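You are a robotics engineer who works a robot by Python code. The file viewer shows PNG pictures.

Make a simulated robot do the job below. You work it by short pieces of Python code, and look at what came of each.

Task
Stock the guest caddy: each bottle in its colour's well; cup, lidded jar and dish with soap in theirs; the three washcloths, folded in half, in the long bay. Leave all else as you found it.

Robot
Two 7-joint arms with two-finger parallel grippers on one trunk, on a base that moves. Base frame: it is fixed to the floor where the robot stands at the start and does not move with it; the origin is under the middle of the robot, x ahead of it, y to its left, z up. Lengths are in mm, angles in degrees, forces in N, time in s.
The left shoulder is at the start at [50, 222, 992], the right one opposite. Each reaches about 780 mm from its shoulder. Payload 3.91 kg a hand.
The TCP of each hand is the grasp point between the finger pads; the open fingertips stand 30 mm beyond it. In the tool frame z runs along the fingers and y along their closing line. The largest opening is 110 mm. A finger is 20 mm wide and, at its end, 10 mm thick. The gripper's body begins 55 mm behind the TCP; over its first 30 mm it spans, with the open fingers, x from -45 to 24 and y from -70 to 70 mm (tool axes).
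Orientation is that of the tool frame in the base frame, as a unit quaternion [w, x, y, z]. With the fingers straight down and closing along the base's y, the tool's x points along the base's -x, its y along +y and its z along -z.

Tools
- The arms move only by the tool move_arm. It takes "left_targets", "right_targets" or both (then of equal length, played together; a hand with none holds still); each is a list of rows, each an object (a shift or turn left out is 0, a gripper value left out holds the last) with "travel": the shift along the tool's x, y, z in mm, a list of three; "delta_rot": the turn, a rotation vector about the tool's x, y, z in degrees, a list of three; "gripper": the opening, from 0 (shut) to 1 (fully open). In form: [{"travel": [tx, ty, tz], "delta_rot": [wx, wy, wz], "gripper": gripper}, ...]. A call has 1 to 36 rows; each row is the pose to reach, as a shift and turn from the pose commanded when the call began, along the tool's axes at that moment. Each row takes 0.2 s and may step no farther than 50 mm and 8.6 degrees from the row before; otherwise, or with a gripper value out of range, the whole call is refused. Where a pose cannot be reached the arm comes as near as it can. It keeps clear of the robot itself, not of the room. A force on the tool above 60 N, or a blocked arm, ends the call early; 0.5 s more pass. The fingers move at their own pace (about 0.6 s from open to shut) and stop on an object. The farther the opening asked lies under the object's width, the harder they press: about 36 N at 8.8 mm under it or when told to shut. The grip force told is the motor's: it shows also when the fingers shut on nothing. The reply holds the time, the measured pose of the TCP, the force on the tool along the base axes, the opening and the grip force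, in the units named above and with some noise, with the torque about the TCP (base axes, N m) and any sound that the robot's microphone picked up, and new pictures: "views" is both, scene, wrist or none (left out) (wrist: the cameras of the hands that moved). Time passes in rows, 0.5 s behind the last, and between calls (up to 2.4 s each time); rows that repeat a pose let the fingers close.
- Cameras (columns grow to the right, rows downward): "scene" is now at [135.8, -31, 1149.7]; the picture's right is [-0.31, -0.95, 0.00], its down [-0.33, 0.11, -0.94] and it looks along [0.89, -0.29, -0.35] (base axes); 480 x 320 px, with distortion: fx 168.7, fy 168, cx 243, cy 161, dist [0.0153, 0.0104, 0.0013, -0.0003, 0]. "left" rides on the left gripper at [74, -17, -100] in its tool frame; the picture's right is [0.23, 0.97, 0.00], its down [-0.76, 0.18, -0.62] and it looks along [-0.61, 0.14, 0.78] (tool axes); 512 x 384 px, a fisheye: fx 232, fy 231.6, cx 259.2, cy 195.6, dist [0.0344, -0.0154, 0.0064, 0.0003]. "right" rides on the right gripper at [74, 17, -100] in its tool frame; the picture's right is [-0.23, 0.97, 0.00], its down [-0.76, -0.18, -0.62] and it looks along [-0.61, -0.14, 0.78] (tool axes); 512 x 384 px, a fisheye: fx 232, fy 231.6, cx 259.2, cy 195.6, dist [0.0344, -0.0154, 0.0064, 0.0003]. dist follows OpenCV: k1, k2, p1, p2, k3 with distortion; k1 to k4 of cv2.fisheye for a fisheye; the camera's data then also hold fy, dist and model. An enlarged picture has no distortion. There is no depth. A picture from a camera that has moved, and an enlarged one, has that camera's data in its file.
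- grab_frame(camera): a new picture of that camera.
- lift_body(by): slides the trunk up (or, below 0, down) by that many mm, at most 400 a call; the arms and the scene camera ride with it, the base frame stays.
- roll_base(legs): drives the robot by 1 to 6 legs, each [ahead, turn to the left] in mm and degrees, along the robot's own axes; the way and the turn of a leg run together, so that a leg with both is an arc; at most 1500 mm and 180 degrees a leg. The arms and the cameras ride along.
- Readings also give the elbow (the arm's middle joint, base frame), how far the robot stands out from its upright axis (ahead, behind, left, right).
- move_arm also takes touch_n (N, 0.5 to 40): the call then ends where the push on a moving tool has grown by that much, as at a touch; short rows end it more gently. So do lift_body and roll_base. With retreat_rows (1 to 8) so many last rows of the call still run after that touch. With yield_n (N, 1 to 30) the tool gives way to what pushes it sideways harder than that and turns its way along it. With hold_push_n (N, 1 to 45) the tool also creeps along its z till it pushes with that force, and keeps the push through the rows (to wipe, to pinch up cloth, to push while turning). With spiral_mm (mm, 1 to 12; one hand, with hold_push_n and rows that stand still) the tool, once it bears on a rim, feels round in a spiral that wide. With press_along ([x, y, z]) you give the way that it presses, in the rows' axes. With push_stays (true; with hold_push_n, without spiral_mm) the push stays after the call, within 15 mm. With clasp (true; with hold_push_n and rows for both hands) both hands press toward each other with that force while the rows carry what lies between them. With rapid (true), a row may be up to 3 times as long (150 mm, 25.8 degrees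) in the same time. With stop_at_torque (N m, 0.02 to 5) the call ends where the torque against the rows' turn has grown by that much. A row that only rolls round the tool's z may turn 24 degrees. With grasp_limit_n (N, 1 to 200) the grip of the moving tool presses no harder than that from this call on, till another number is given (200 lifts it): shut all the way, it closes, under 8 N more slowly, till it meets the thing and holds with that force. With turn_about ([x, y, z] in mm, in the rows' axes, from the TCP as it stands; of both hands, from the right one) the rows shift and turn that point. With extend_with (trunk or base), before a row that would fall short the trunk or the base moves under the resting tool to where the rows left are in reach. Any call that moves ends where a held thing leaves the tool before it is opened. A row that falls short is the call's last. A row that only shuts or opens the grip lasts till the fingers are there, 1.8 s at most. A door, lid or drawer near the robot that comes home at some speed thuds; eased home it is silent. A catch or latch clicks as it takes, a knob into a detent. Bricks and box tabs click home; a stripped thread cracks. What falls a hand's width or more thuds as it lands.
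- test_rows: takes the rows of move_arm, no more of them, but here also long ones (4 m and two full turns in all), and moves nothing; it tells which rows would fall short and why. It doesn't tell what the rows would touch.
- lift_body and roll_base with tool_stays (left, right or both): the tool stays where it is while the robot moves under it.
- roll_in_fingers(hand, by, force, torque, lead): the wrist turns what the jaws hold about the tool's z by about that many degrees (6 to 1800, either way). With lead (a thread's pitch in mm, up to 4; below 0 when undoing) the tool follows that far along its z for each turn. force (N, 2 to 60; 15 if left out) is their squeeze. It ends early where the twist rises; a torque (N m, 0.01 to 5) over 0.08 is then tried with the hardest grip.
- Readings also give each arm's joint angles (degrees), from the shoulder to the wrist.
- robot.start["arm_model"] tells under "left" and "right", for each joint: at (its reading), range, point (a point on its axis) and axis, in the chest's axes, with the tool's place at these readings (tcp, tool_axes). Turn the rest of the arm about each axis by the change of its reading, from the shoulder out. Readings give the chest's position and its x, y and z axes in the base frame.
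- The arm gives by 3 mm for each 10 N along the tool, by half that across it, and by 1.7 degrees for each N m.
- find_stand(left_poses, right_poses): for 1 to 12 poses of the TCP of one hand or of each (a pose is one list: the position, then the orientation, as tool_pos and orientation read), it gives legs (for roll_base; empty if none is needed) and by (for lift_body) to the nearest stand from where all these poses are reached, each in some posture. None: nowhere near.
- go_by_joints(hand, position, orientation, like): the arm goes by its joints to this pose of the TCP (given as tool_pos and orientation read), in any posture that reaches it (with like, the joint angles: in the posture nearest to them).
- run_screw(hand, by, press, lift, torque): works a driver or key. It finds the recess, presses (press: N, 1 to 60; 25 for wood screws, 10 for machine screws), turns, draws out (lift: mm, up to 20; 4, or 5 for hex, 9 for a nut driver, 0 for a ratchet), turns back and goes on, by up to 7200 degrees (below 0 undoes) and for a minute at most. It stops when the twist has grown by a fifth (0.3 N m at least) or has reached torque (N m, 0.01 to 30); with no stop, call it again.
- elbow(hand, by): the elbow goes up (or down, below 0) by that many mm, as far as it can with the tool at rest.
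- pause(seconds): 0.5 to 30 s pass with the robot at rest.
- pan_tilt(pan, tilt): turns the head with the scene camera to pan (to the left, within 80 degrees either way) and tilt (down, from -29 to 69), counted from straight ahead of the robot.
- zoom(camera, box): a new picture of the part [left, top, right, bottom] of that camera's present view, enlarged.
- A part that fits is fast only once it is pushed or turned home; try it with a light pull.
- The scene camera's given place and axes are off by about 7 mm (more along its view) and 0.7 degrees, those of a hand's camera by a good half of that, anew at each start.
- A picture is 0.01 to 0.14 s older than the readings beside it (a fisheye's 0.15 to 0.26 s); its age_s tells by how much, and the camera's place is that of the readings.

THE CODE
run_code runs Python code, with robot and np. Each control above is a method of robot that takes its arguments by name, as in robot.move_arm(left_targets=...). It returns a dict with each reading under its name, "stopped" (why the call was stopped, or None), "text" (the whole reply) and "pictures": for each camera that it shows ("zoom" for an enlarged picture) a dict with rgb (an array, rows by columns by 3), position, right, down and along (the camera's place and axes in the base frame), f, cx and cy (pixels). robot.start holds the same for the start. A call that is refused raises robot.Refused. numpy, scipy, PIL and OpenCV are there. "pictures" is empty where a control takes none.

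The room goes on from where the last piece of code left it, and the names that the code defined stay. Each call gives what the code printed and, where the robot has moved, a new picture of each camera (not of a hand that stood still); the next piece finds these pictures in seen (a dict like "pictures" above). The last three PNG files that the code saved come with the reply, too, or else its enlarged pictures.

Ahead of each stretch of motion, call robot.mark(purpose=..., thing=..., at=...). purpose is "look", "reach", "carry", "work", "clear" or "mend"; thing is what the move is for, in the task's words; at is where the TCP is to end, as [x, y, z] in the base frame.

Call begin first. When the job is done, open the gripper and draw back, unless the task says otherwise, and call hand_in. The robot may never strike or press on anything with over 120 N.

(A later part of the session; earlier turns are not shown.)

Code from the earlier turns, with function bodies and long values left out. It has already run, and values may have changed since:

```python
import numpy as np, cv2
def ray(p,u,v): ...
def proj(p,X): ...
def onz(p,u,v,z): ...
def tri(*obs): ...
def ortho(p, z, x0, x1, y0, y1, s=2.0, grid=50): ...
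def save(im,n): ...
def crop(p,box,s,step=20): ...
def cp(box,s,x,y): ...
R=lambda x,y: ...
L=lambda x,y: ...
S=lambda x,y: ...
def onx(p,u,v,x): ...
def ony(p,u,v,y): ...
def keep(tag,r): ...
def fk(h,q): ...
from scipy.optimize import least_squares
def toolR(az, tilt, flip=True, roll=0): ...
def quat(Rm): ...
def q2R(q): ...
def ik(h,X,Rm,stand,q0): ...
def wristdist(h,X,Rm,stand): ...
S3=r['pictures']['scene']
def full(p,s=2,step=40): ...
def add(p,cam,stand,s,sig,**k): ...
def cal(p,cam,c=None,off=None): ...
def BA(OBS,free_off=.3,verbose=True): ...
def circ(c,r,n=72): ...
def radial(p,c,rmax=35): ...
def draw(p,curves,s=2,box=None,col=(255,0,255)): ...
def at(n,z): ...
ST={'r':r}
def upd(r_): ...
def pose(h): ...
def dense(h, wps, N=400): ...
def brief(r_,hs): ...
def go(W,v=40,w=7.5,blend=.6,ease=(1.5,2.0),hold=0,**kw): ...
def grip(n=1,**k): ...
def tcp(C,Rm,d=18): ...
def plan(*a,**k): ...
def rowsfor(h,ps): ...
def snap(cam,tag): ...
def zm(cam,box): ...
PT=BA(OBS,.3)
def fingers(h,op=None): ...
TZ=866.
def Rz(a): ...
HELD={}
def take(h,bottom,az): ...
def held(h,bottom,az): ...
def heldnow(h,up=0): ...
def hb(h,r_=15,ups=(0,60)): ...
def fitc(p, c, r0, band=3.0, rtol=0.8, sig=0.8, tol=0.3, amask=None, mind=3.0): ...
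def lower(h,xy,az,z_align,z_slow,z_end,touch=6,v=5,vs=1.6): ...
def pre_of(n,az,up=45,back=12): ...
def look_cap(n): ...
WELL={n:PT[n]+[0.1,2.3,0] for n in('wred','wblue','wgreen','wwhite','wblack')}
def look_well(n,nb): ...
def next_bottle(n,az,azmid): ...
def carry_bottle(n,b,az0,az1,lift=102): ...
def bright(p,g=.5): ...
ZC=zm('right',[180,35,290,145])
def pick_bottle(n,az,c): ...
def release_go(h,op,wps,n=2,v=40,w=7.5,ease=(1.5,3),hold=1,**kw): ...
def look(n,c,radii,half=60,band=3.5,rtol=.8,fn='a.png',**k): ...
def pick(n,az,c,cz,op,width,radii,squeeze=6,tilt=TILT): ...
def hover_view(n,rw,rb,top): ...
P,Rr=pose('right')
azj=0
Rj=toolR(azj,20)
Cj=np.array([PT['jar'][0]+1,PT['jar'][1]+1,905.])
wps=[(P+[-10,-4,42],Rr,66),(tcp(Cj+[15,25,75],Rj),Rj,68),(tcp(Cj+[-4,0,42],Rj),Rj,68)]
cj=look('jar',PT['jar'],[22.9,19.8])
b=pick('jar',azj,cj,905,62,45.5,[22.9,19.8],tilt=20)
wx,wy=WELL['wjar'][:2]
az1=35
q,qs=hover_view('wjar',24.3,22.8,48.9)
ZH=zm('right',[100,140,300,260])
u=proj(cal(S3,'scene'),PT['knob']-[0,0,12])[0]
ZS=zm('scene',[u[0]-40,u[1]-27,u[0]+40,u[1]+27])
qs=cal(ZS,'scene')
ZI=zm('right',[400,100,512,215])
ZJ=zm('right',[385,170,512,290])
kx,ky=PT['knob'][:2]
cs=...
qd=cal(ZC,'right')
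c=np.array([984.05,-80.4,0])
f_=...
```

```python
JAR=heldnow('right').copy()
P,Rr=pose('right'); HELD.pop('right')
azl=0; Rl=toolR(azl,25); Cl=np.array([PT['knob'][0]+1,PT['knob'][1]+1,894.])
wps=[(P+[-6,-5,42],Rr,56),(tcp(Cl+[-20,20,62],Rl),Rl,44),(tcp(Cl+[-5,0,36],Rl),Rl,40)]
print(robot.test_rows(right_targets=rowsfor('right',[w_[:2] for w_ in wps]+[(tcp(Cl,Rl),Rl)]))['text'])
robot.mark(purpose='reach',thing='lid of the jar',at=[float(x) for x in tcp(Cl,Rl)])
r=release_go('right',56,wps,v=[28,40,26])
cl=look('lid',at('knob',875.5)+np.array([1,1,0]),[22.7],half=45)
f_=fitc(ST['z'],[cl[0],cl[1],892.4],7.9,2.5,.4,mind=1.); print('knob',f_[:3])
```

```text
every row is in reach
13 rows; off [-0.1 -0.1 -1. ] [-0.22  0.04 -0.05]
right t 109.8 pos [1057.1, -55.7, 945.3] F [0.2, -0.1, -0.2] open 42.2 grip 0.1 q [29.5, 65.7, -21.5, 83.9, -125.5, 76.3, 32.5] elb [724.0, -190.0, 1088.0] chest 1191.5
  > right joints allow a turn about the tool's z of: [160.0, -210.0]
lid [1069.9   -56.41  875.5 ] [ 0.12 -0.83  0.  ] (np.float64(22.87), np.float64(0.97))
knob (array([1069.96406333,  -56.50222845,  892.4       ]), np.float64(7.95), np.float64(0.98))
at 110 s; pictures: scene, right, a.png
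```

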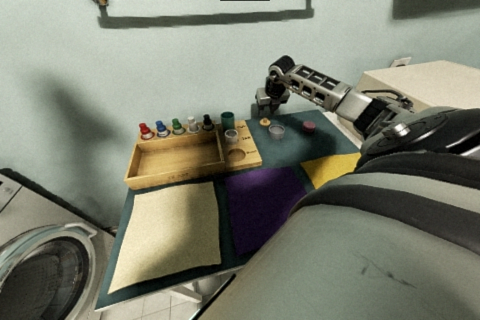

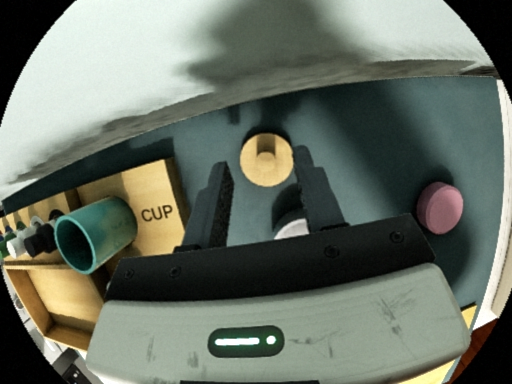

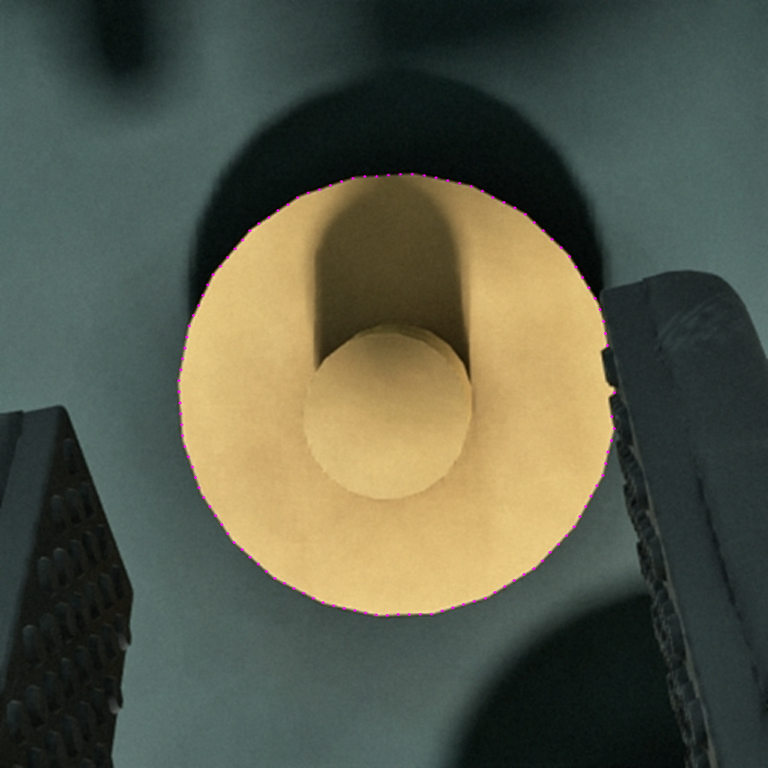

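```python
u=proj(cal(S3,'scene'),JAR+[0,0,35])[0]; zs=zm('scene',[u[0]-40,u[1]-27,u[0]+40,u[1]+27]); qs=cal(zs,'scene')
for r0 in(22.8,19.7):
    f_=fitc(qs,JAR+[0,0,48.9],r0,3,.5); print('jar rim (scene)',(f_[0]-JAR).round(2),f_[1:3])
f_=fitc(qs,WELL['wsoap'],32,3,.5); print('wsoap (scene)',(f_[0]-WELL['wsoap']).round(2),f_[1:3])
f_=fitc(qs,WELL['wblack'],25.4,3,.3); print('wblack (scene)',(f_[0]-WELL['wblack']).round(2),f_[1:3])
Rr=toolR(azl,25); C=np.array([cl[0],cl[1]-.6,894.])
go({'right':[(tcp(C,Rr),Rr,32)]},v=18); r=grip(right=10); assert 13<r['right_opening']<17
c=look('lid',cl,[22.8],half=55,band=2.5,rtol=.4); b=np.array([c[0],c[1],TZ]); take('right',b,azl)
az1=22
robot.mark(purpose='carry',thing='lid of the jar',at=[float(x) for x in held('right',[JAR[0],JAR[1],919],az1)[0]])
r=go({'right':[held('right',b+[-8,4,62],azl),held('right',[JAR[0]+6,JAR[1]-35,950],az1-3),held('right',[JAR[0],JAR[1],933],az1)]},v=[28,40,18],ease=(1.5,3),hold=1)
z_=zm('right',[200,90,330,220]); q=cal(z_,'right'); c=heldnow('right',9.5); f_=fitc(q,c,22.8,2.5,.4); print('lid',(f_[0]-c).round(2),f_[1:3])
save(draw(q,[f_[3],circ(JAR+[0,0,48.9],22.8,60),circ(JAR+[0,0,14],22.8,60)],1.5),'b.png')
zs=zm('scene',[u[0]-40,u[1]-27,u[0]+40,u[1]+27]); qs=cal(zs,'scene')
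save(draw(qs,hb('right',22.8,(4.5,))+hb('right',18,(0,))+[circ(JAR+[0,0,48.9],22.8,60)],4,(140,60,340,240)),'c.png'); print((heldnow('right')-JAR).round(2))
```

```text
jar rim (scene) [-1.67 -1.39 48.9 ] (np.float64(22.97), np.float64(0.99))
jar rim (scene) [-1.75 -1.42 48.9 ] (np.float64(19.71), np.float64(0.99))
wsoap (scene) [-0.48 -1.96  0.  ] (np.float64(32.21), np.float64(0.95))
wblack (scene) [-1.61 -1.63  0.  ] (np.float64(25.36), np.float64(0.78))
right 4 rows; off [ 0.1 -0.5  0.5] [ 0.36  0.04 -0.04]
right t 110.8 pos [1062.4, -57.5, 910.8] F [-0.8, 1.5, 1.3] open 32.2 grip 0.1 q [27.7, 63.3, -22.6, 79.9, -126.8, 71.3, 31.3] elb [722.0, -184.0, 1076.0] chest 1191.5
  > right joints allow a turn about the tool's z of: [170.0, -210.0]
right t 111.6 pos [1062.5, -57.3, 911.2] F [-0.2, 2.9, 1.7] open 14.9 grip 18.2 q [27.8, 63.3, -22.6, 80.0, -126.8, 71.3, 31.3] elb [722.0, -184.0, 1076.0] chest 1191.5
  > right joints allow a turn about the tool's z of: [170.0, -210.0]
lid [1069.46  -56.68  875.5 ] [-0.43 -0.28  0.  ] (np.float64(23.19), np.float64(0.62))
bottom in tool [-12.76  -0.34  43.92]
right 12 rows; off [-0.5  0.  -0.8] [ 0.11 -0.16  0.1 ]
right t 114.1 pos [962.9, 107.3, 977.4] F [3.0, 1.3, 1.4] open 14.9 grip 17.7 q [35.1, 57.6, -27.7, 109.0, -127.2, 88.6, 37.0] elb [740.0, -156.0, 1064.0] chest 1191.1
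  > right joints allow a turn about the tool's z of: [170.0, -220.0]
lid [ 1.44 -0.28  0.  ] (np.float64(22.56), np.float64(0.52))
[-0.43  0.13 57.91]
at 114 s; pictures: scene, right, a.png, b.png, c.png
```

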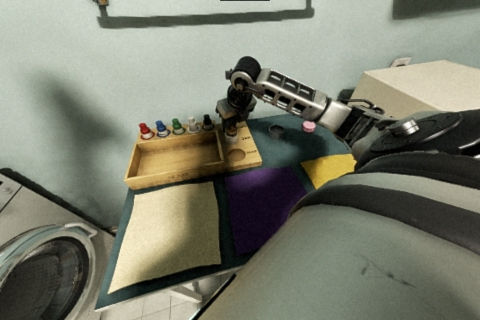

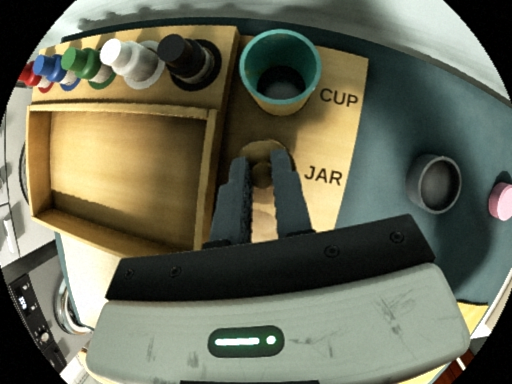

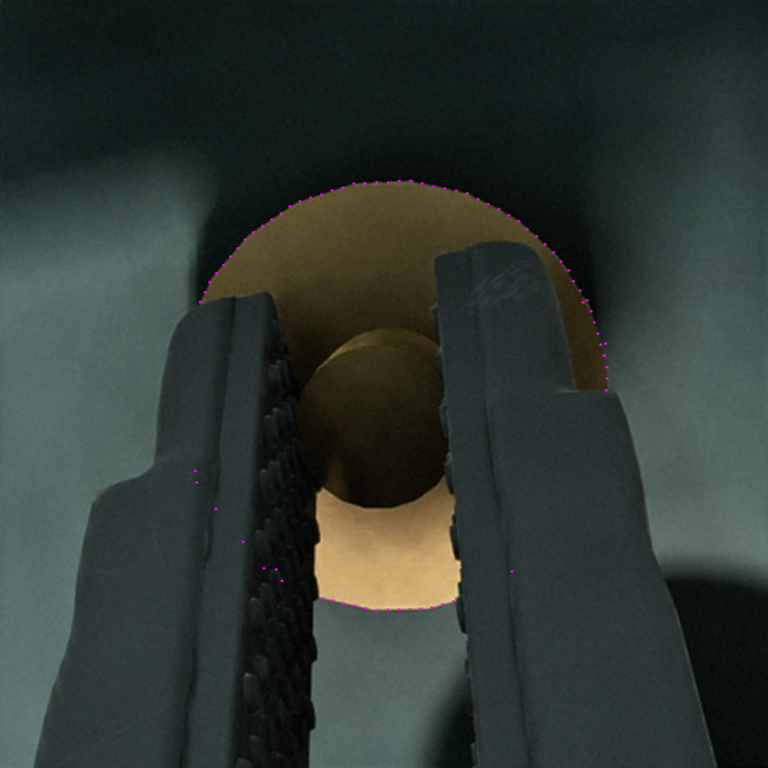

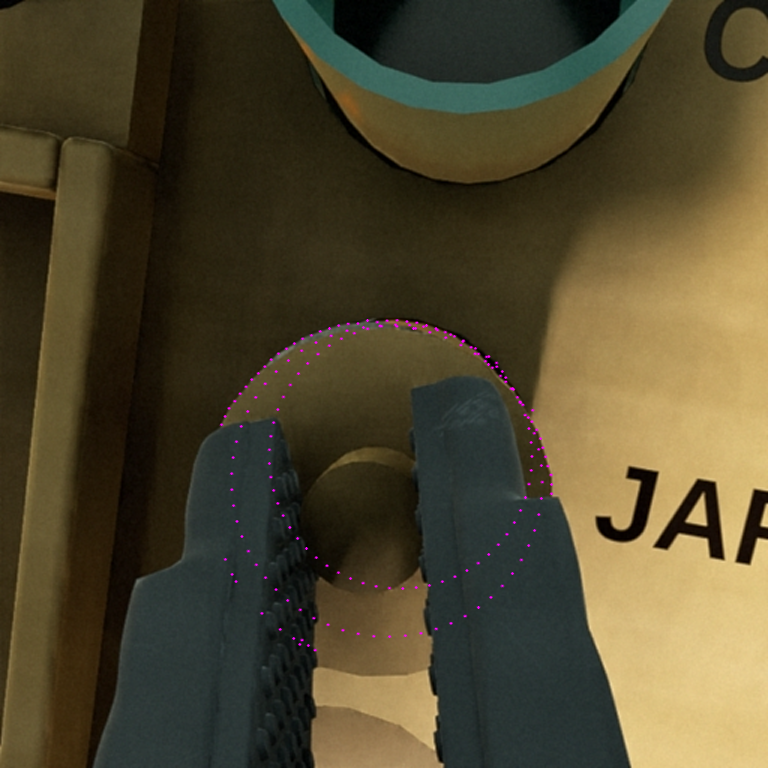

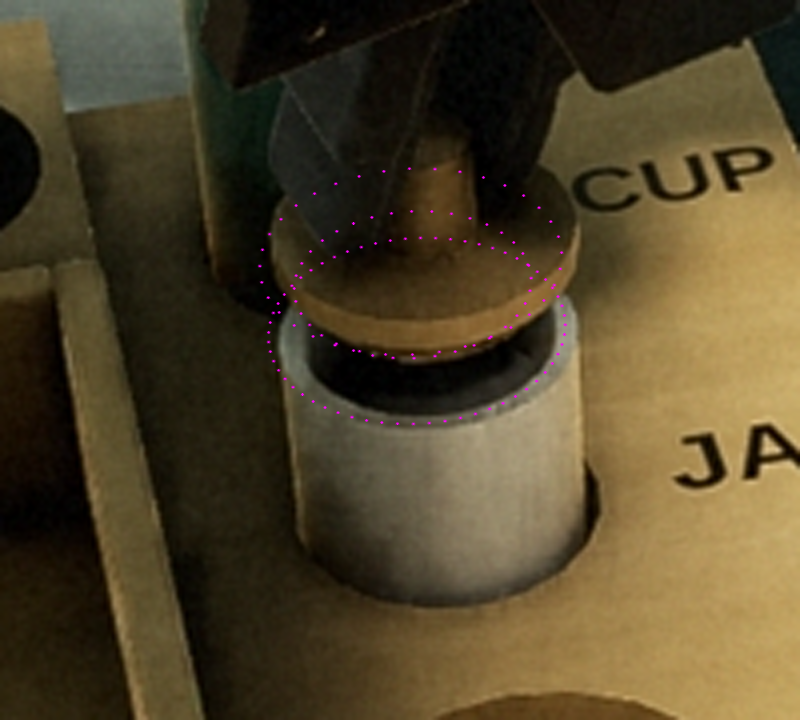

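```python
r=lower('right',JAR[:2]+[-.2,.2],az1,927,922,912,v=3,vs=1.5)
zs=zm('scene',[u[0]-40,u[1]-27,u[0]+40,u[1]+27]); save(crop(zs,(140,60,340,240),4,0),'a.png')
```

```text
right 11 rows; off [-0.1 -0.1  5. ] [-0.49 -0.02 -0.03]
right t 116.8 pos [963.1, 107.4, 962.2] F [-0.2, 1.0, 2.8] open 14.9 grip 18.7 q [33.6, 57.3, -28.6, 108.3, -128.7, 86.9, 37.0] elb [737.0, -156.0, 1060.0] chest 1191.0
STOPPED stopped in row 11 (right hand): the force on the tool changed by as much as was asked; the commanded pose now lies on the row's line, as far along as the tool got
  > right joints allow a turn about the tool's z of: [170.0, -220.0]
  > stopped in row 11 (right hand): the force on the tool changed by as much as was asked; the commanded pose now lies on the row's line, as far along as the tool got
bottom [969.3 110.2 917. ]
at 117 s; pictures: scene, right, a.png
```

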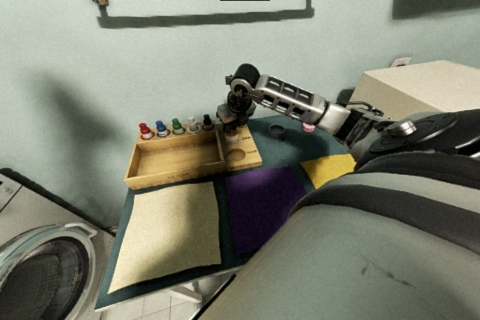

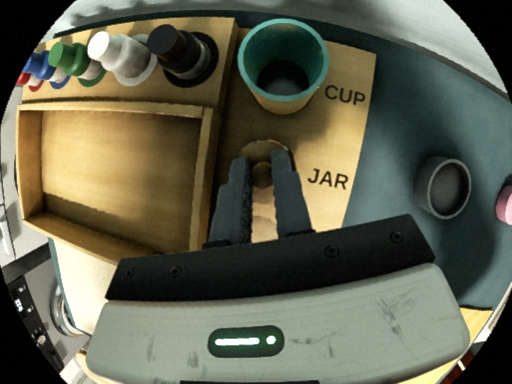

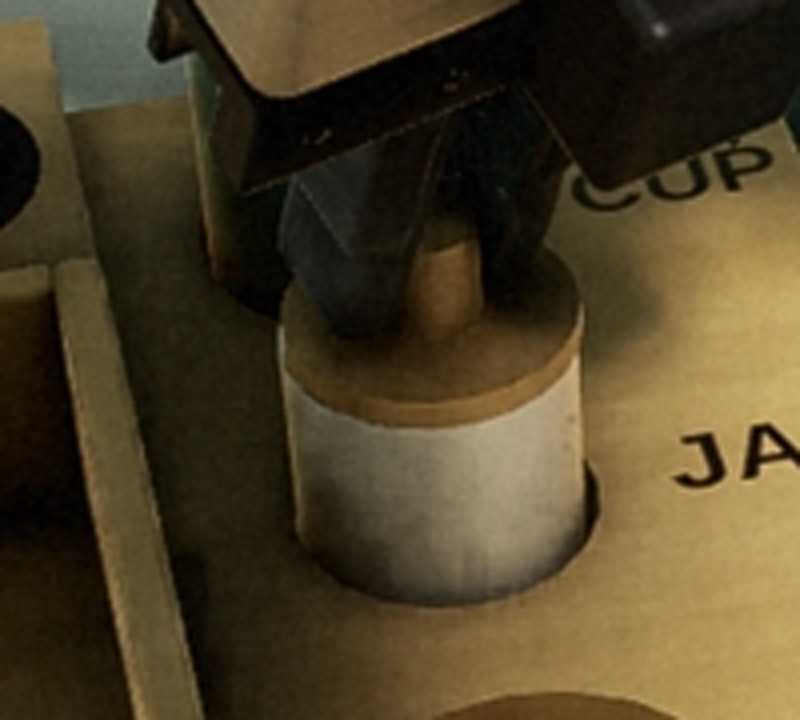

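```python
P,Rr=pose('right'); HELD.pop('right')
azd=10; Rd=toolR(azd,12); Cd=np.array([PT['dish'][0]+1,PT['dish'][1]+.5,896.3])
wps=[(P+[-4,-4,28],Rr,40),(tcp(Cd+[-8,30,66],Rd),Rd,80),(tcp(Cd+[-3,0,36],Rd),Rd,82)]
print(robot.test_rows(right_targets=rowsfor('right',[w_[:2] for w_ in wps]+[(tcp(Cd,Rd),Rd),(tcp([890,110,940],toolR(55,12)),toolR(55,12)),(tcp([890,110,904],toolR(55,12)),toolR(55,12))]))['text'])
robot.mark(purpose='reach',thing='soap dish',at=[float(x) for x in tcp(Cd,Rd)])
r=release_go('right',32,wps,v=[22,40,24])
cd=look('dish',PT['dish'],[30.7,27.6])
for z_ in(870,873,876,879):
    f_=fitc(ST['z'],[cd[0],cd[1],z_],27.5,3,2,mind=1.2); print(z_,(f_[0]-cd).round(1),f_[1:3])
u=proj(cal(S3,'scene'),JAR+[0,0,35])[0]; zs=zm('scene',[u[0]-60,u[1]-40,u[0]+60,u[1]+40]); save(full(zs,2,0),'b.png')
```

```text
every row is in reach
13 rows; off [-0.1 -0.  -1. ] [-0.03  0.02  0.15]
right t 119.9 pos [980.5, -76.9, 948.9] F [-1.2, 0.3, 1.4] open 80.9 grip 0.1 q [15.7, 80.1, -17.2, 93.5, -104.7, 78.4, 25.5] elb [695.0, -233.0, 1141.0] chest 1191.1
  > right joints allow a turn about the tool's z of: [150.0, -190.0]
dish [986.4  -75.74 894.22] [0.1  1.01 0.  ] (np.float64(31.02), np.float64(1.0))
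dish [986.41 -75.73 894.22] [0.11 1.02 0.  ] (np.float64(27.84), np.float64(0.93))
870 [  1.1  -1.7 -24.2] (np.float64(26.77), np.float64(0.38))
873 [  1.8  -0.4 -21.2] (np.float64(26.71), np.float64(0.47))
876 [  2.2  -0.4 -18.2] (np.float64(26.71), np.float64(0.53))
879 [ -1.6   0.2 -15.2] (np.float64(28.62), np.float64(0.68))
at 120 s; pictures: scene, right, a.png, b.png
```

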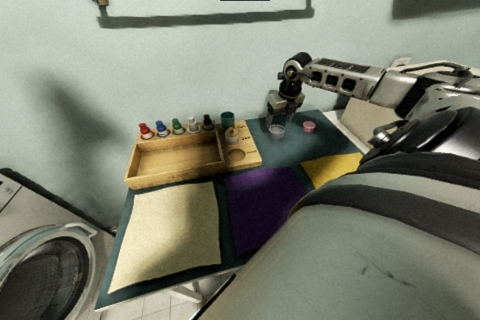

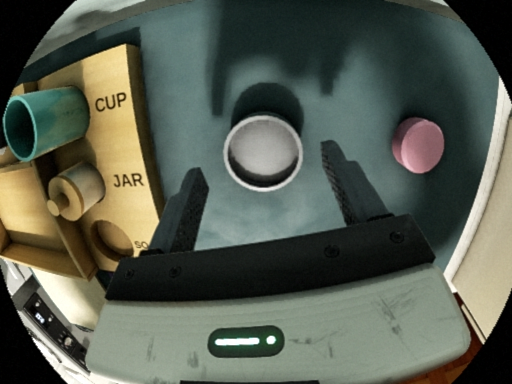

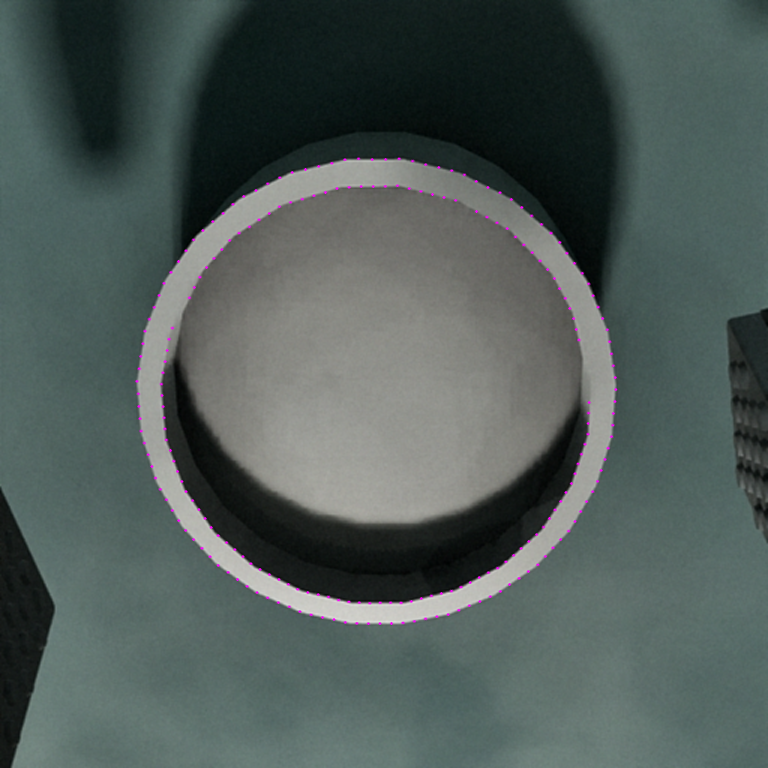

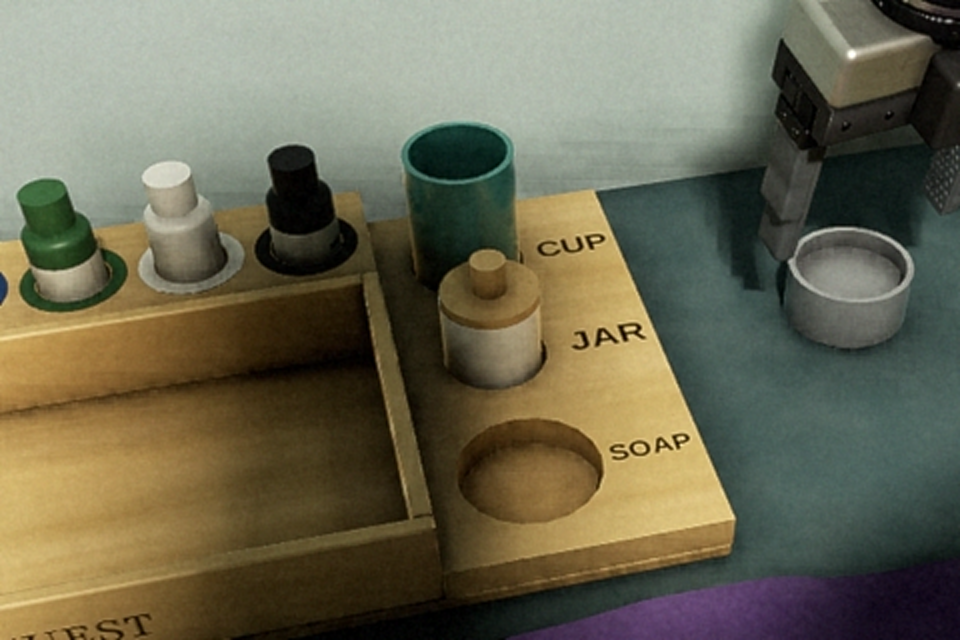

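```python
o,d=ray(ST['z'],385/1.5-.5,573/1.5-.5); zs_=np.arange(866,894,.2); X=o+np.outer((zs_-o[2])/d[2],d); print('dish floor',zs_[np.argmin(np.abs(np.linalg.norm(X[:,:2]-cd[:2],axis=1)-27.8))])
b=pick('dish',azd,cd,896.3,76,61.5,[31,27.8],tilt=12)
WELL['wsoap']=WELL['wsoap']+[1.,0,0]
wx,wy=WELL['wsoap'][:2]; az1=55
robot.mark(purpose='carry',thing='soap dish',at=[float(x) for x in held('right',[wx,wy,874],az1)[0]])
r=go({'right':[held('right',b+[-4,0,46],azd),held('right',[wx,wy-50,922],az1-6),held('right',[wx,wy,901],az1)]},v=[28,40,20],ease=(1.5,3),hold=1)
q,qs=hover_view('wsoap',32.2,31,28.2)
ZH=zm('right',[200,80,330,210]); qq=bright(cal(ZH,'right'),.7); save(draw(qq,[circ(WELL['wsoap'],32.2,60)]+hb('right',31,(0,)),1.6),'a.png')
```

```text
dish floor 883.800000000004
right 4 rows; off [-0.3  0.6 -0.9] [-0.03  0.02  0.15]
right t 121.0 pos [982.6, -76.6, 913.0] F [1.2, 0.6, 0.4] open 77.8 grip 0.1 q [14.4, 76.9, -19.3, 91.2, -107.8, 75.0, 24.8] elb [695.0, -228.0, 1124.0] chest 1191.1
  > right joints allow a turn about the tool's z of: [180.0, -190.0]
right t 121.9 pos [982.6, -76.9, 913.0] F [0.9, 1.7, -0.5] open 61.1 grip 20.8 q [14.1, 77.0, -19.1, 91.2, -107.5, 74.6, 25.1] elb [695.0, -229.0, 1125.0] chest 1191.1
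  > right joints allow a turn about the tool's z of: [180.0, -190.0]
dish [986.43 -75.75 894.22] [ 0.03 -0.02  0.  ] (np.float64(31.17), np.float64(0.95))
dish [986.5  -75.72 894.22] [0.09 0.01 0.  ] (np.float64(27.97), np.float64(0.98))
bottom in tool [-5.96 -0.2  46.79]
right 13 rows; off [ 0.3 -0.5  0.3] [-0.11  0.12  0.14]
right t 124.6 pos [890.1, 105.9, 948.3] F [1.1, 0.6, -0.7] open 61.1 grip 21.1 q [31.3, 61.1, -29.1, 113.6, -112.3, 92.4, 9.3] elb [730.0, -172.0, 1070.0] chest 1191.1
  > right joints allow a turn about the tool's z of: [170.0, -180.0]
rim [ 0.06 -0.03  0.  ] (np.float64(31.08), np.float64(0.92))
bottom - well [ 0.21 -0.57 13.08]
at 125 s; pictures: scene, right, b.png, c.png, a.png
```

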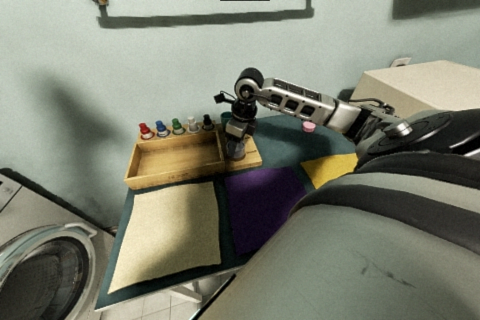

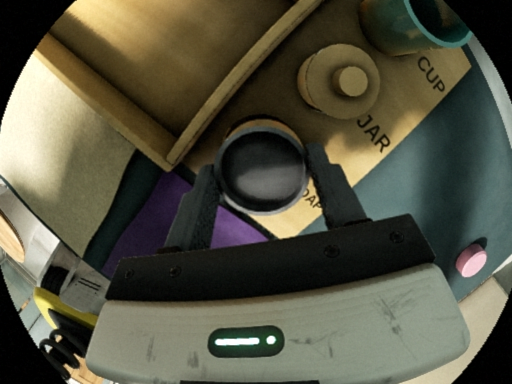

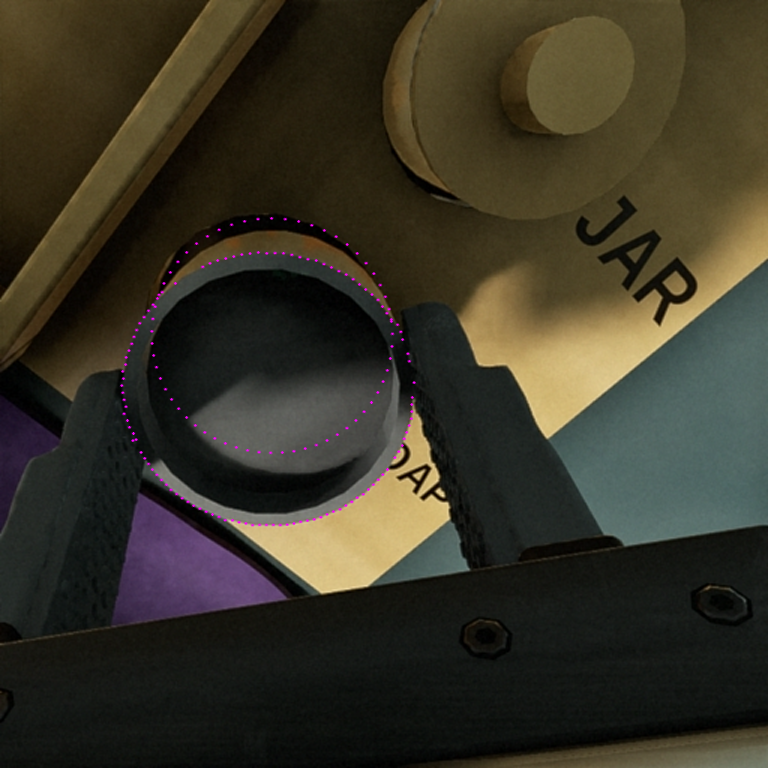

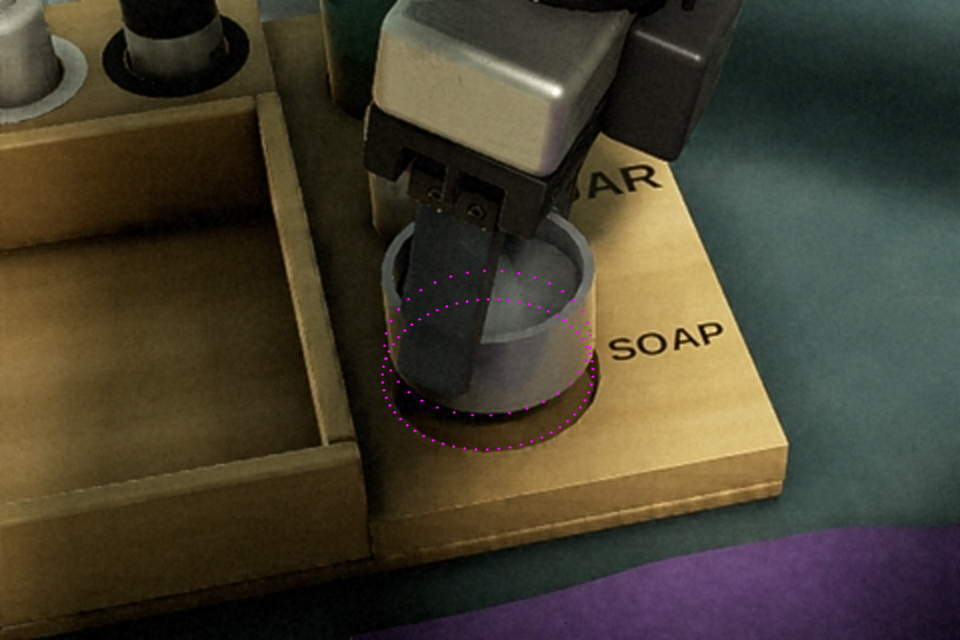

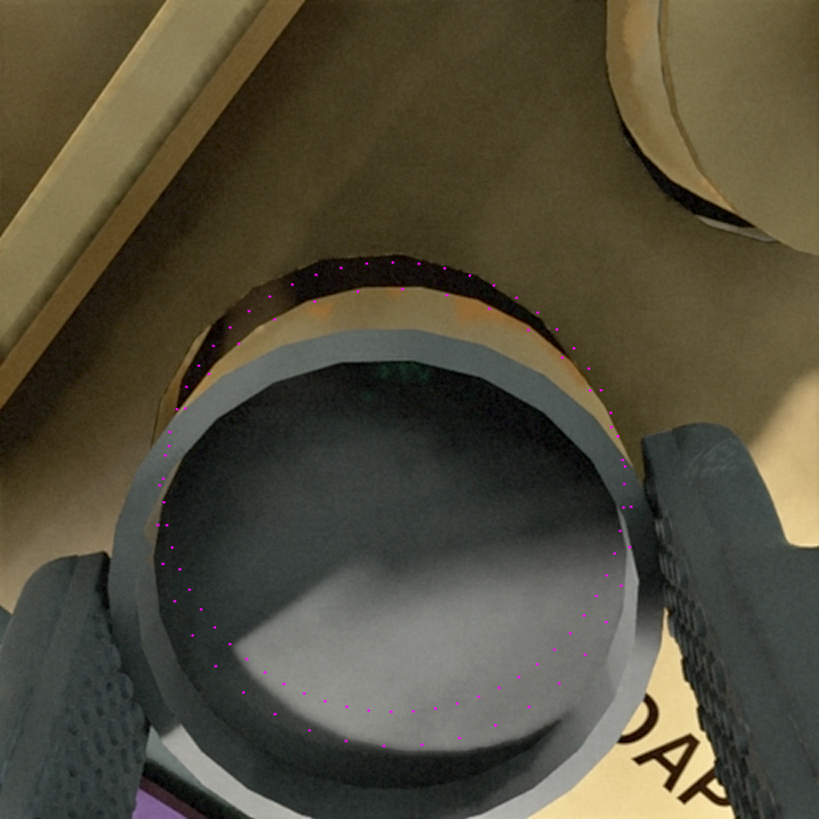

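```python
pts=np.array([onz(qq,x/1.6-.5,y/1.6-.5,888.3) for x,y in[(153,440),(161,403),(181,362),(206,327),(250,292),(290,273),(335,260),(395,255),(440,262),(480,277),(520,302),(555,335)]])
s=least_squares(lambda c:np.linalg.norm(pts[:,:2]-c,axis=1)-32.3,WELL['wsoap'][:2]); print((s.x-WELL['wsoap'][:2]).round(2),s.fun.round(1))
pts=np.array([onz(qq,x/1.6-.5,y/1.6-.5,heldnow('right')[2]) for x,y in[(183,407),(215,363),(262,323),(320,297),(390,287),(450,293),(510,316),(565,358),(610,420)]])
s2=least_squares(lambda c:np.linalg.norm(pts[:,:2]-c,axis=1)-31,WELL['wsoap'][:2]); print((s2.x-heldnow('right')[:2]).round(2),s2.fun.round(1))
c=heldnow('right'); f_=fitc(qs,c,31,3,.2,amask=lambda a:100<a<260); print('scene dish bottom',(f_[0]-c).round(2),f_[1:3])
f_=fitc(qs,WELL['wsoap'],32.3,3,.2,amask=lambda a:80<a<280); print('scene well',(f_[0]-WELL['wsoap']).round(2),f_[1:3])
```

```text
[-0.62  2.  ] [-0.2  0.1  0.1  0.2  0.  -0.2 -0.2  0.   0.1  0.1  0.  -0. ]
[0.22 0.3 ] [ 0.1  0.   0.1 -0.  -0.1 -0.   0.  -0.   0.1]
scene dish bottom [ 0.52 -1.5   0.  ] (np.float64(31.05), np.float64(0.44))
scene well [-1.37 -1.9   0.  ] (np.float64(32.17), np.float64(0.49))
at 125 s; pictures: none, as the robot has not moved
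```

```python
r=lower('right',WELL['wsoap'][:2]+[-1.1,.9],az1,894,877.5,869,v=4)
u=proj(cal(S3,'scene'),WELL['wsoap']+[0,0,20])[0]; zs=zm('scene',[u[0]-42,u[1]-28,u[0]+42,u[1]+28]); save(full(zs,2,0),'a.png')
```

```text
right 12 rows; off [ 0.  -0.1  5. ] [-0.06  0.02  0.14]
right t 127.6 pos [888.7, 107.2, 921.0] F [0.3, -0.5, -0.4] open 61.1 grip 20.4 q [28.3, 60.5, -30.7, 112.6, -115.2, 88.5, 8.9] elb [725.0, -173.0, 1062.0] chest 1191.1
STOPPED stopped in row 12 (right hand): the force on the tool changed by as much as was asked; the commanded pose now lies on the row's line, as far along as the tool got
  > right joints allow a turn about the tool's z of: [180.0, -180.0]
  > stopped in row 12 (right hand): the force on the tool changed by as much as was asked; the commanded pose now lies on the row's line, as far along as the tool got
bottom [890.6 110.7 874. ]
at 128 s; pictures: scene, right, a.png
```

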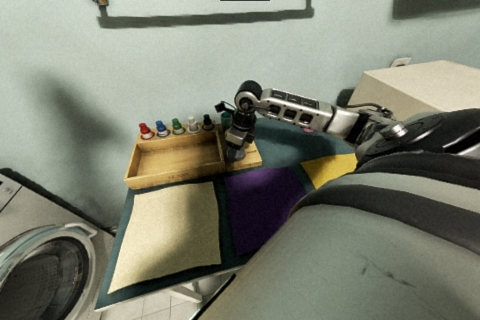

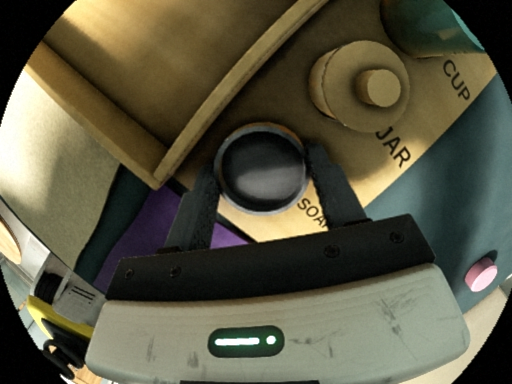

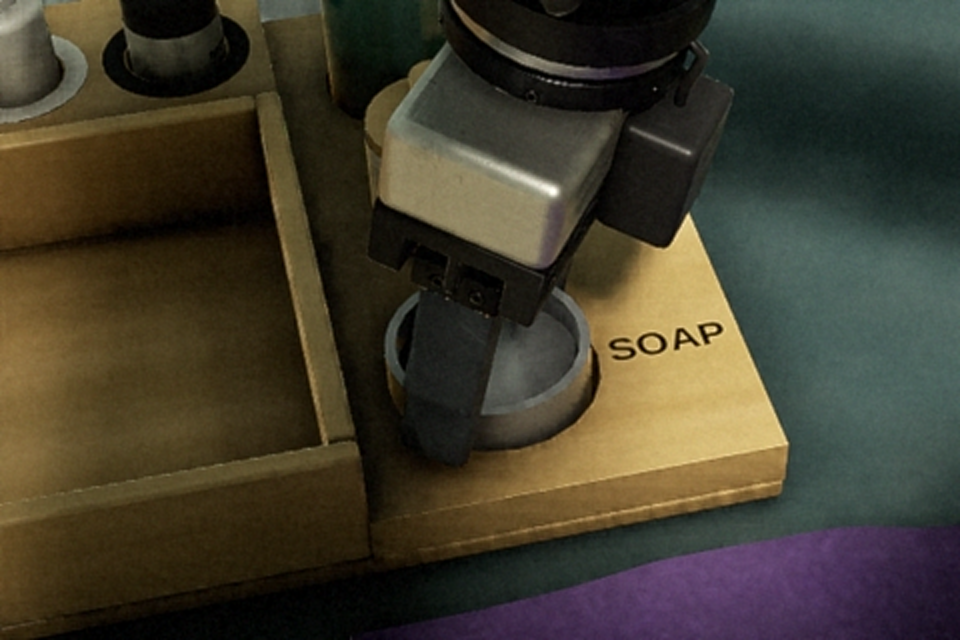

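```python
DISH=heldnow('right').copy()
P,Rr=pose('right'); HELD.pop('right')
azs=0; Rs_=toolR(azs,8); Cs=np.array([PT['soap'][0]+.5,PT['soap'][1]+.5,890.8])
wps=[(P+[-3,-5,45],Rr,70),(tcp(Cs+[-12,40,62],Rs_),Rs_,70),(tcp(Cs+[-2,0,36],Rs_),Rs_,70)]
print(robot.test_rows(right_targets=rowsfor('right',[w_[:2] for w_ in wps]+[(tcp(Cs,Rs_),Rs_)]))['text'])
robot.mark(purpose='reach',thing='soap',at=[float(x) for x in tcp(Cs,Rs_)])
r=release_go('right',70,wps,v=[26,42,24])
cs_=look('soap',at('soap',885),[24.3],half=50,rtol=1.5)
for z_,r0 in((888,21.5),(885,24),(868,24)):
    f_=fitc(ST['z'],[cs_[0],cs_[1],z_],r0,3,1.5,mind=1.); print(z_,(f_[0]-cs_).round(1),f_[1:3])
u=proj(cal(S3,'scene'),at('soap',880))[0]; zs=zm('scene',[u[0]-40,u[1]-27,u[0]+40,u[1]+27]); save(draw(cal(zs,'scene'),[circ(at('soap',z_),r_,40) for z_,r_ in((888,21.5),(885,24),(866,24))],4,(140,60,340,240)),'b.png')
```

```text
every row is in reach
17 rows; off [-1.  -0.4 -0.8] [ 0.02 -0.02 -0.23]
right t 131.2 pos [986.9, -222.4, 943.8] F [0.2, 1.6, 0.6] open 70.1 grip 0.1 q [8.5, 93.6, -25.5, 72.5, -82.7, 67.2, 9.6] elb [682.0, -246.0, 1204.0] chest 1191.1
  > right joints allow a turn about the tool's z of: [160.0, -180.0]
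soap [ 991.86 -223.48  885.  ] [-0.   -0.98  0.  ] (np.float64(25.01), np.float64(1.0))
888 [-0.  0.  3.] (np.float64(22.02), np.float64(0.56))
885 [ 0. -0.  0.] (np.float64(25.02), np.float64(1.0))
868 [  0.1  -0.1 -17. ] (np.float64(25.11), np.float64(0.69))
at 131 s; pictures: scene, right, a.png, b.png
```

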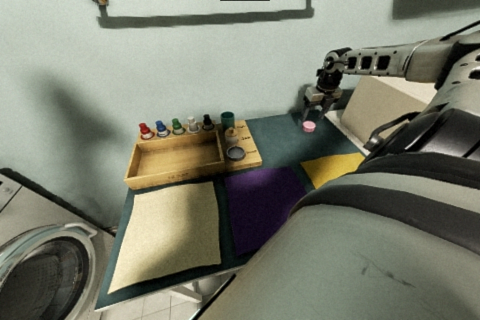

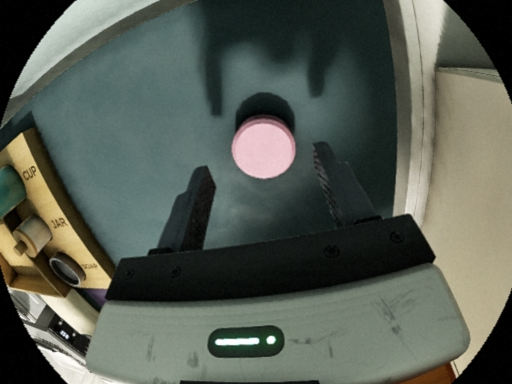

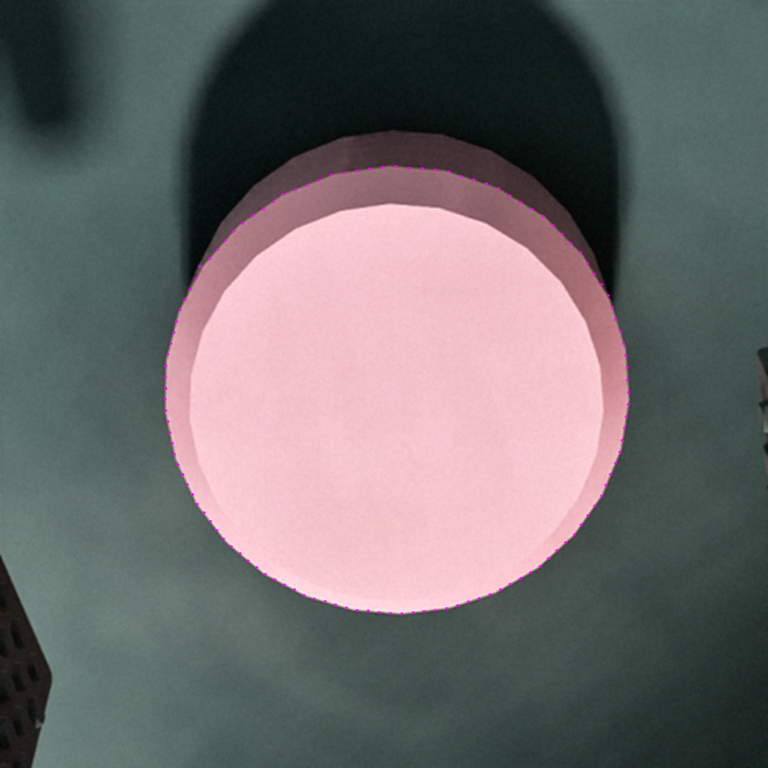

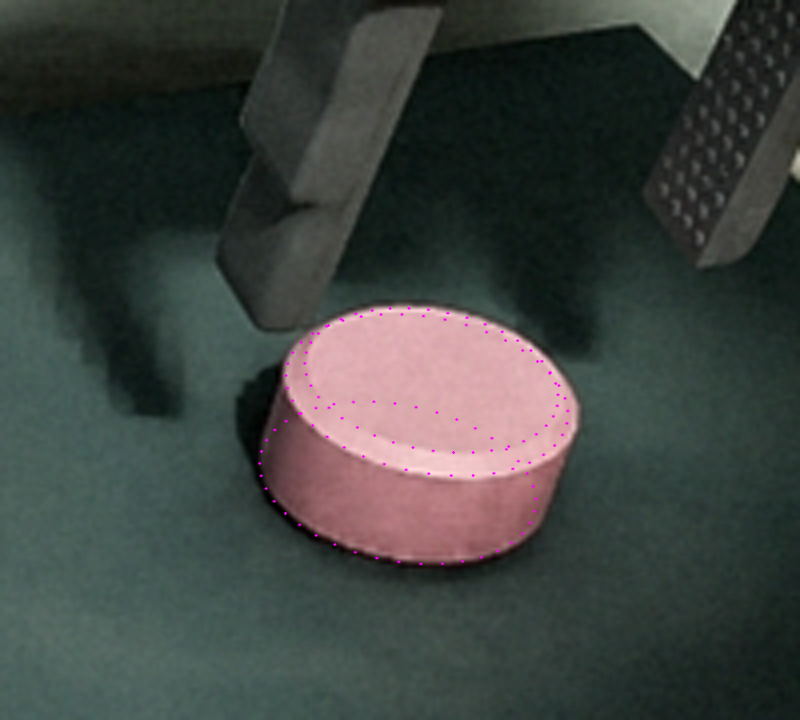

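```python
b=pick('soap',azs,cs_,890.8,66,49.7,[25],squeeze=5.5,tilt=8)
az1=52
robot.mark(purpose='carry',thing='soap',at=[float(x) for x in held('right',[DISH[0],DISH[1],892],az1)[0]])
r=go({'right':[held('right',b+[-5,5,48],azs),held('right',[DISH[0],DISH[1]-55,932],az1-6),held('right',[DISH[0],DISH[1],912],az1)]},v=[28,42,20],ease=(1.5,3),hold=1)
z_=zm('right',[200,90,330,220]); q=cal(z_,'right'); c=heldnow('right',19); f_=fitc(q,c,25,2.5,.4); print('soap',(f_[0]-c).round(2),f_[1:3])
f2=fitc(q,DISH+[0,0,28.2],31,3,.2); print('dish',(f2[0]-DISH).round(2),f2[1:3])
save(draw(q,[f_[3],f2[3]],1.5),'b.png'); print((heldnow('right')-DISH).round(2))
u=proj(cal(S3,'scene'),WELL['wsoap']+[0,0,20])[0]; zs=zm('scene',[u[0]-42,u[1]-28,u[0]+42,u[1]+28]); save(full(zs,2,0),'c.png')
```

```text
right 4 rows; off [ 0.1  0.6 -0.2] [ 0.01 -0.02 -0.11]
right t 132.2 pos [989.4, -223.7, 908.4] F [0.7, 2.5, 0.2] open 67.0 grip 0.0 q [8.7, 87.8, -24.9, 69.4, -87.5, 66.2, 8.8] elb [686.0, -244.0, 1174.0] chest 1191.1
  > right joints allow a turn about the tool's z of: [160.0, -180.0]
right t 132.8 pos [989.5, -223.6, 908.8] F [2.2, 1.9, 0.8] open 48.7 grip 17.1 q [8.7, 87.8, -24.9, 69.4, -87.4, 66.2, 8.2] elb [686.0, -244.0, 1174.0] chest 1191.1
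  > right joints allow a turn about the tool's z of: [160.0, -180.0]
soap [ 991.48 -223.1   885.  ] [-0.38  0.38  0.  ] (np.float64(25.18), np.float64(0.92))
bottom in tool [-4.01 -0.42 42.66]
right 15 rows; off [ 2.1  1.1 -0.2] [ 0.04  0.09 -0.35]
right t 136.2 pos [891.9, 109.9, 954.6] F [0.8, 1.4, 1.2] open 48.7 grip 17.2 q [35.1, 56.7, -29.8, 111.2, -113.9, 100.2, 12.0] elb [741.0, -153.0, 1061.0] chest 1191.0
  > right joints allow a turn about the tool's z of: [170.0, -190.0]
soap [-0.19 -0.36  0.  ] (np.float64(25.14), np.float64(0.89))
dish [ 0.06 -0.03 28.2 ] (np.float64(31.03), np.float64(0.59))
[ 2.08  1.08 37.8 ]
at 136 s; pictures: scene, right, a.png, b.png, c.png
```

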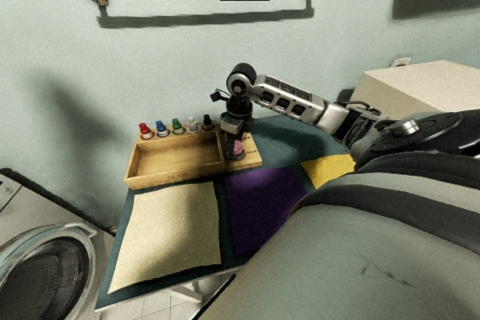

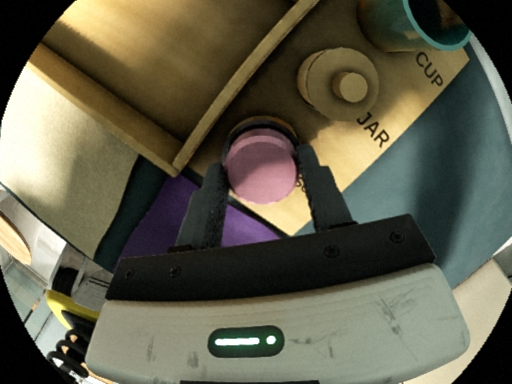

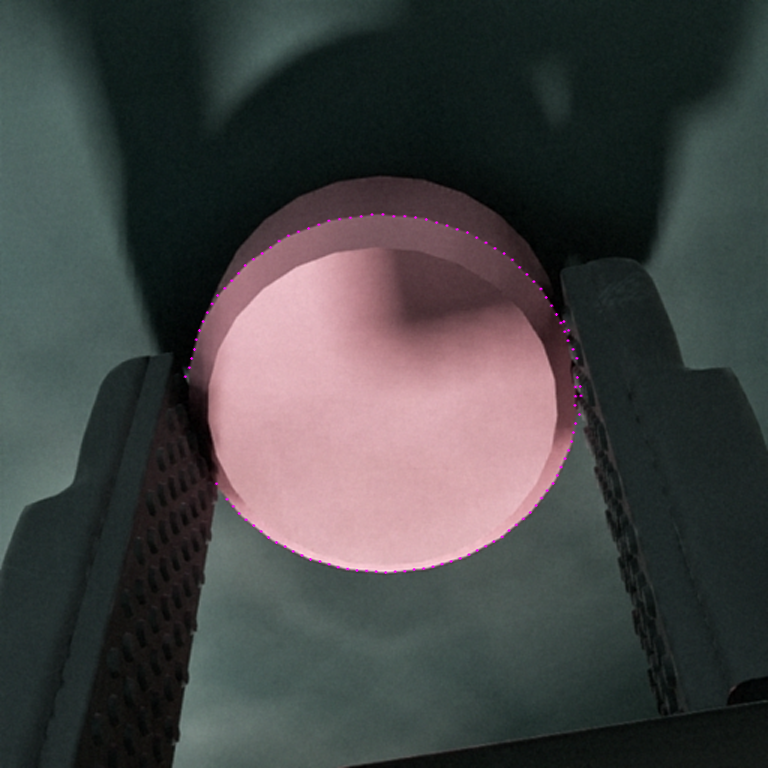

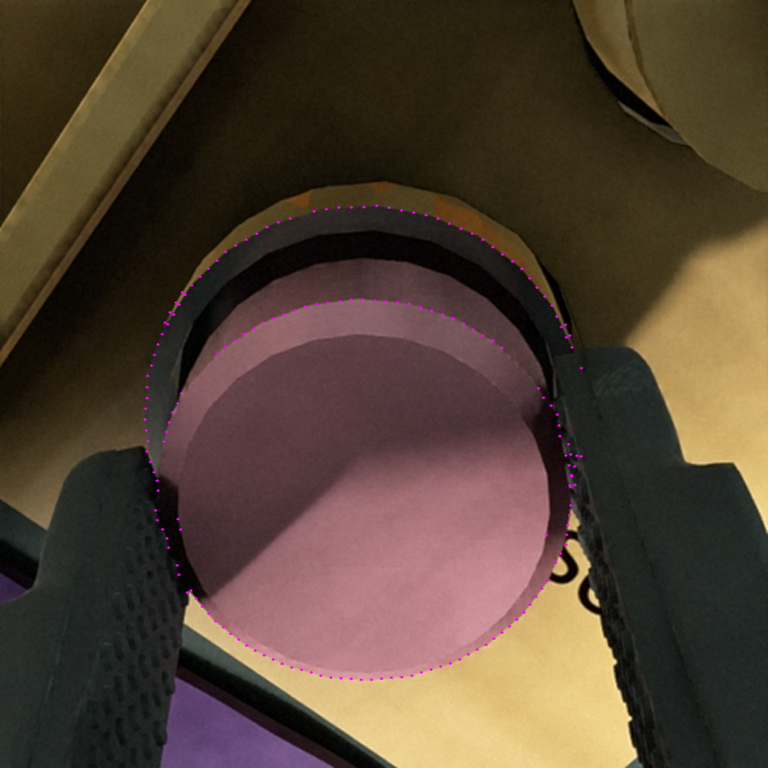

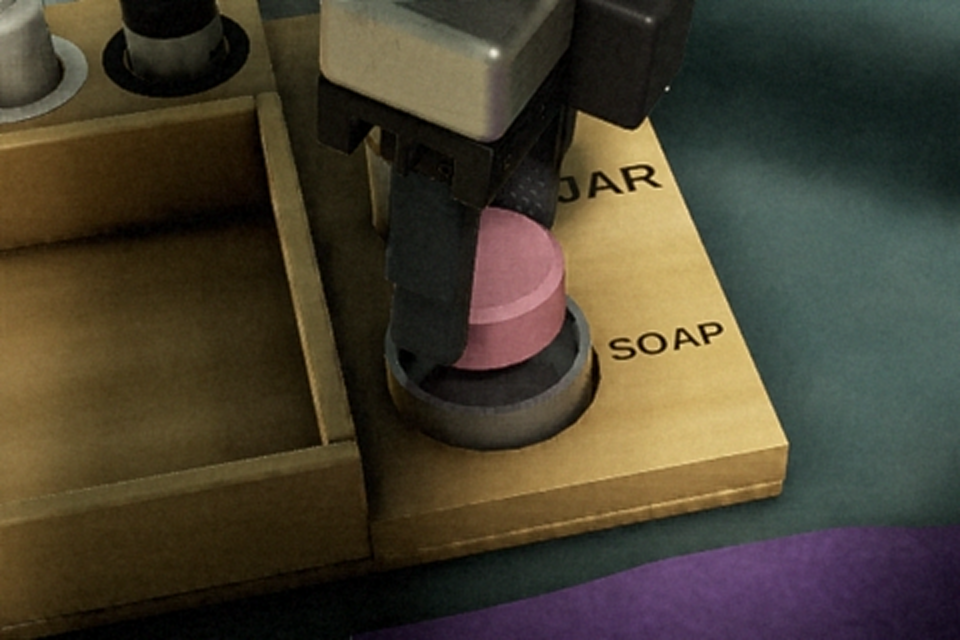

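```python
r=lower('right',DISH[:2]+[.1,.2],az1,905,895,887,v=4,vs=1.5)
zs=zm('scene',[u[0]-42,u[1]-28,u[0]+42,u[1]+28]); save(full(zs,2,0),'a.png')
```

```text
right 11 rows; off [ 0.5 -0.3  7.1] [ 0.12 -0.14  0.  ]
right t 138.7 pos [890.4, 108.7, 936.9] F [0.2, 2.6, 0.2] open 48.7 grip 17.1 q [32.6, 57.2, -30.4, 111.1, -115.3, 97.1, 11.2] elb [735.0, -157.0, 1057.0] chest 1190.9
STOPPED stopped in row 10 (right hand): the force on the tool changed by as much as was asked; the commanded pose now lies on the row's line, as far along as the tool got
  > right joints allow a turn about the tool's z of: [170.0, -180.0]
  > stopped in row 10 (right hand): the force on the tool changed by as much as was asked; the commanded pose now lies on the row's line, as far along as the tool got
bottom [891.3 110.7 894.1]
at 139 s; pictures: scene, right, a.png
```

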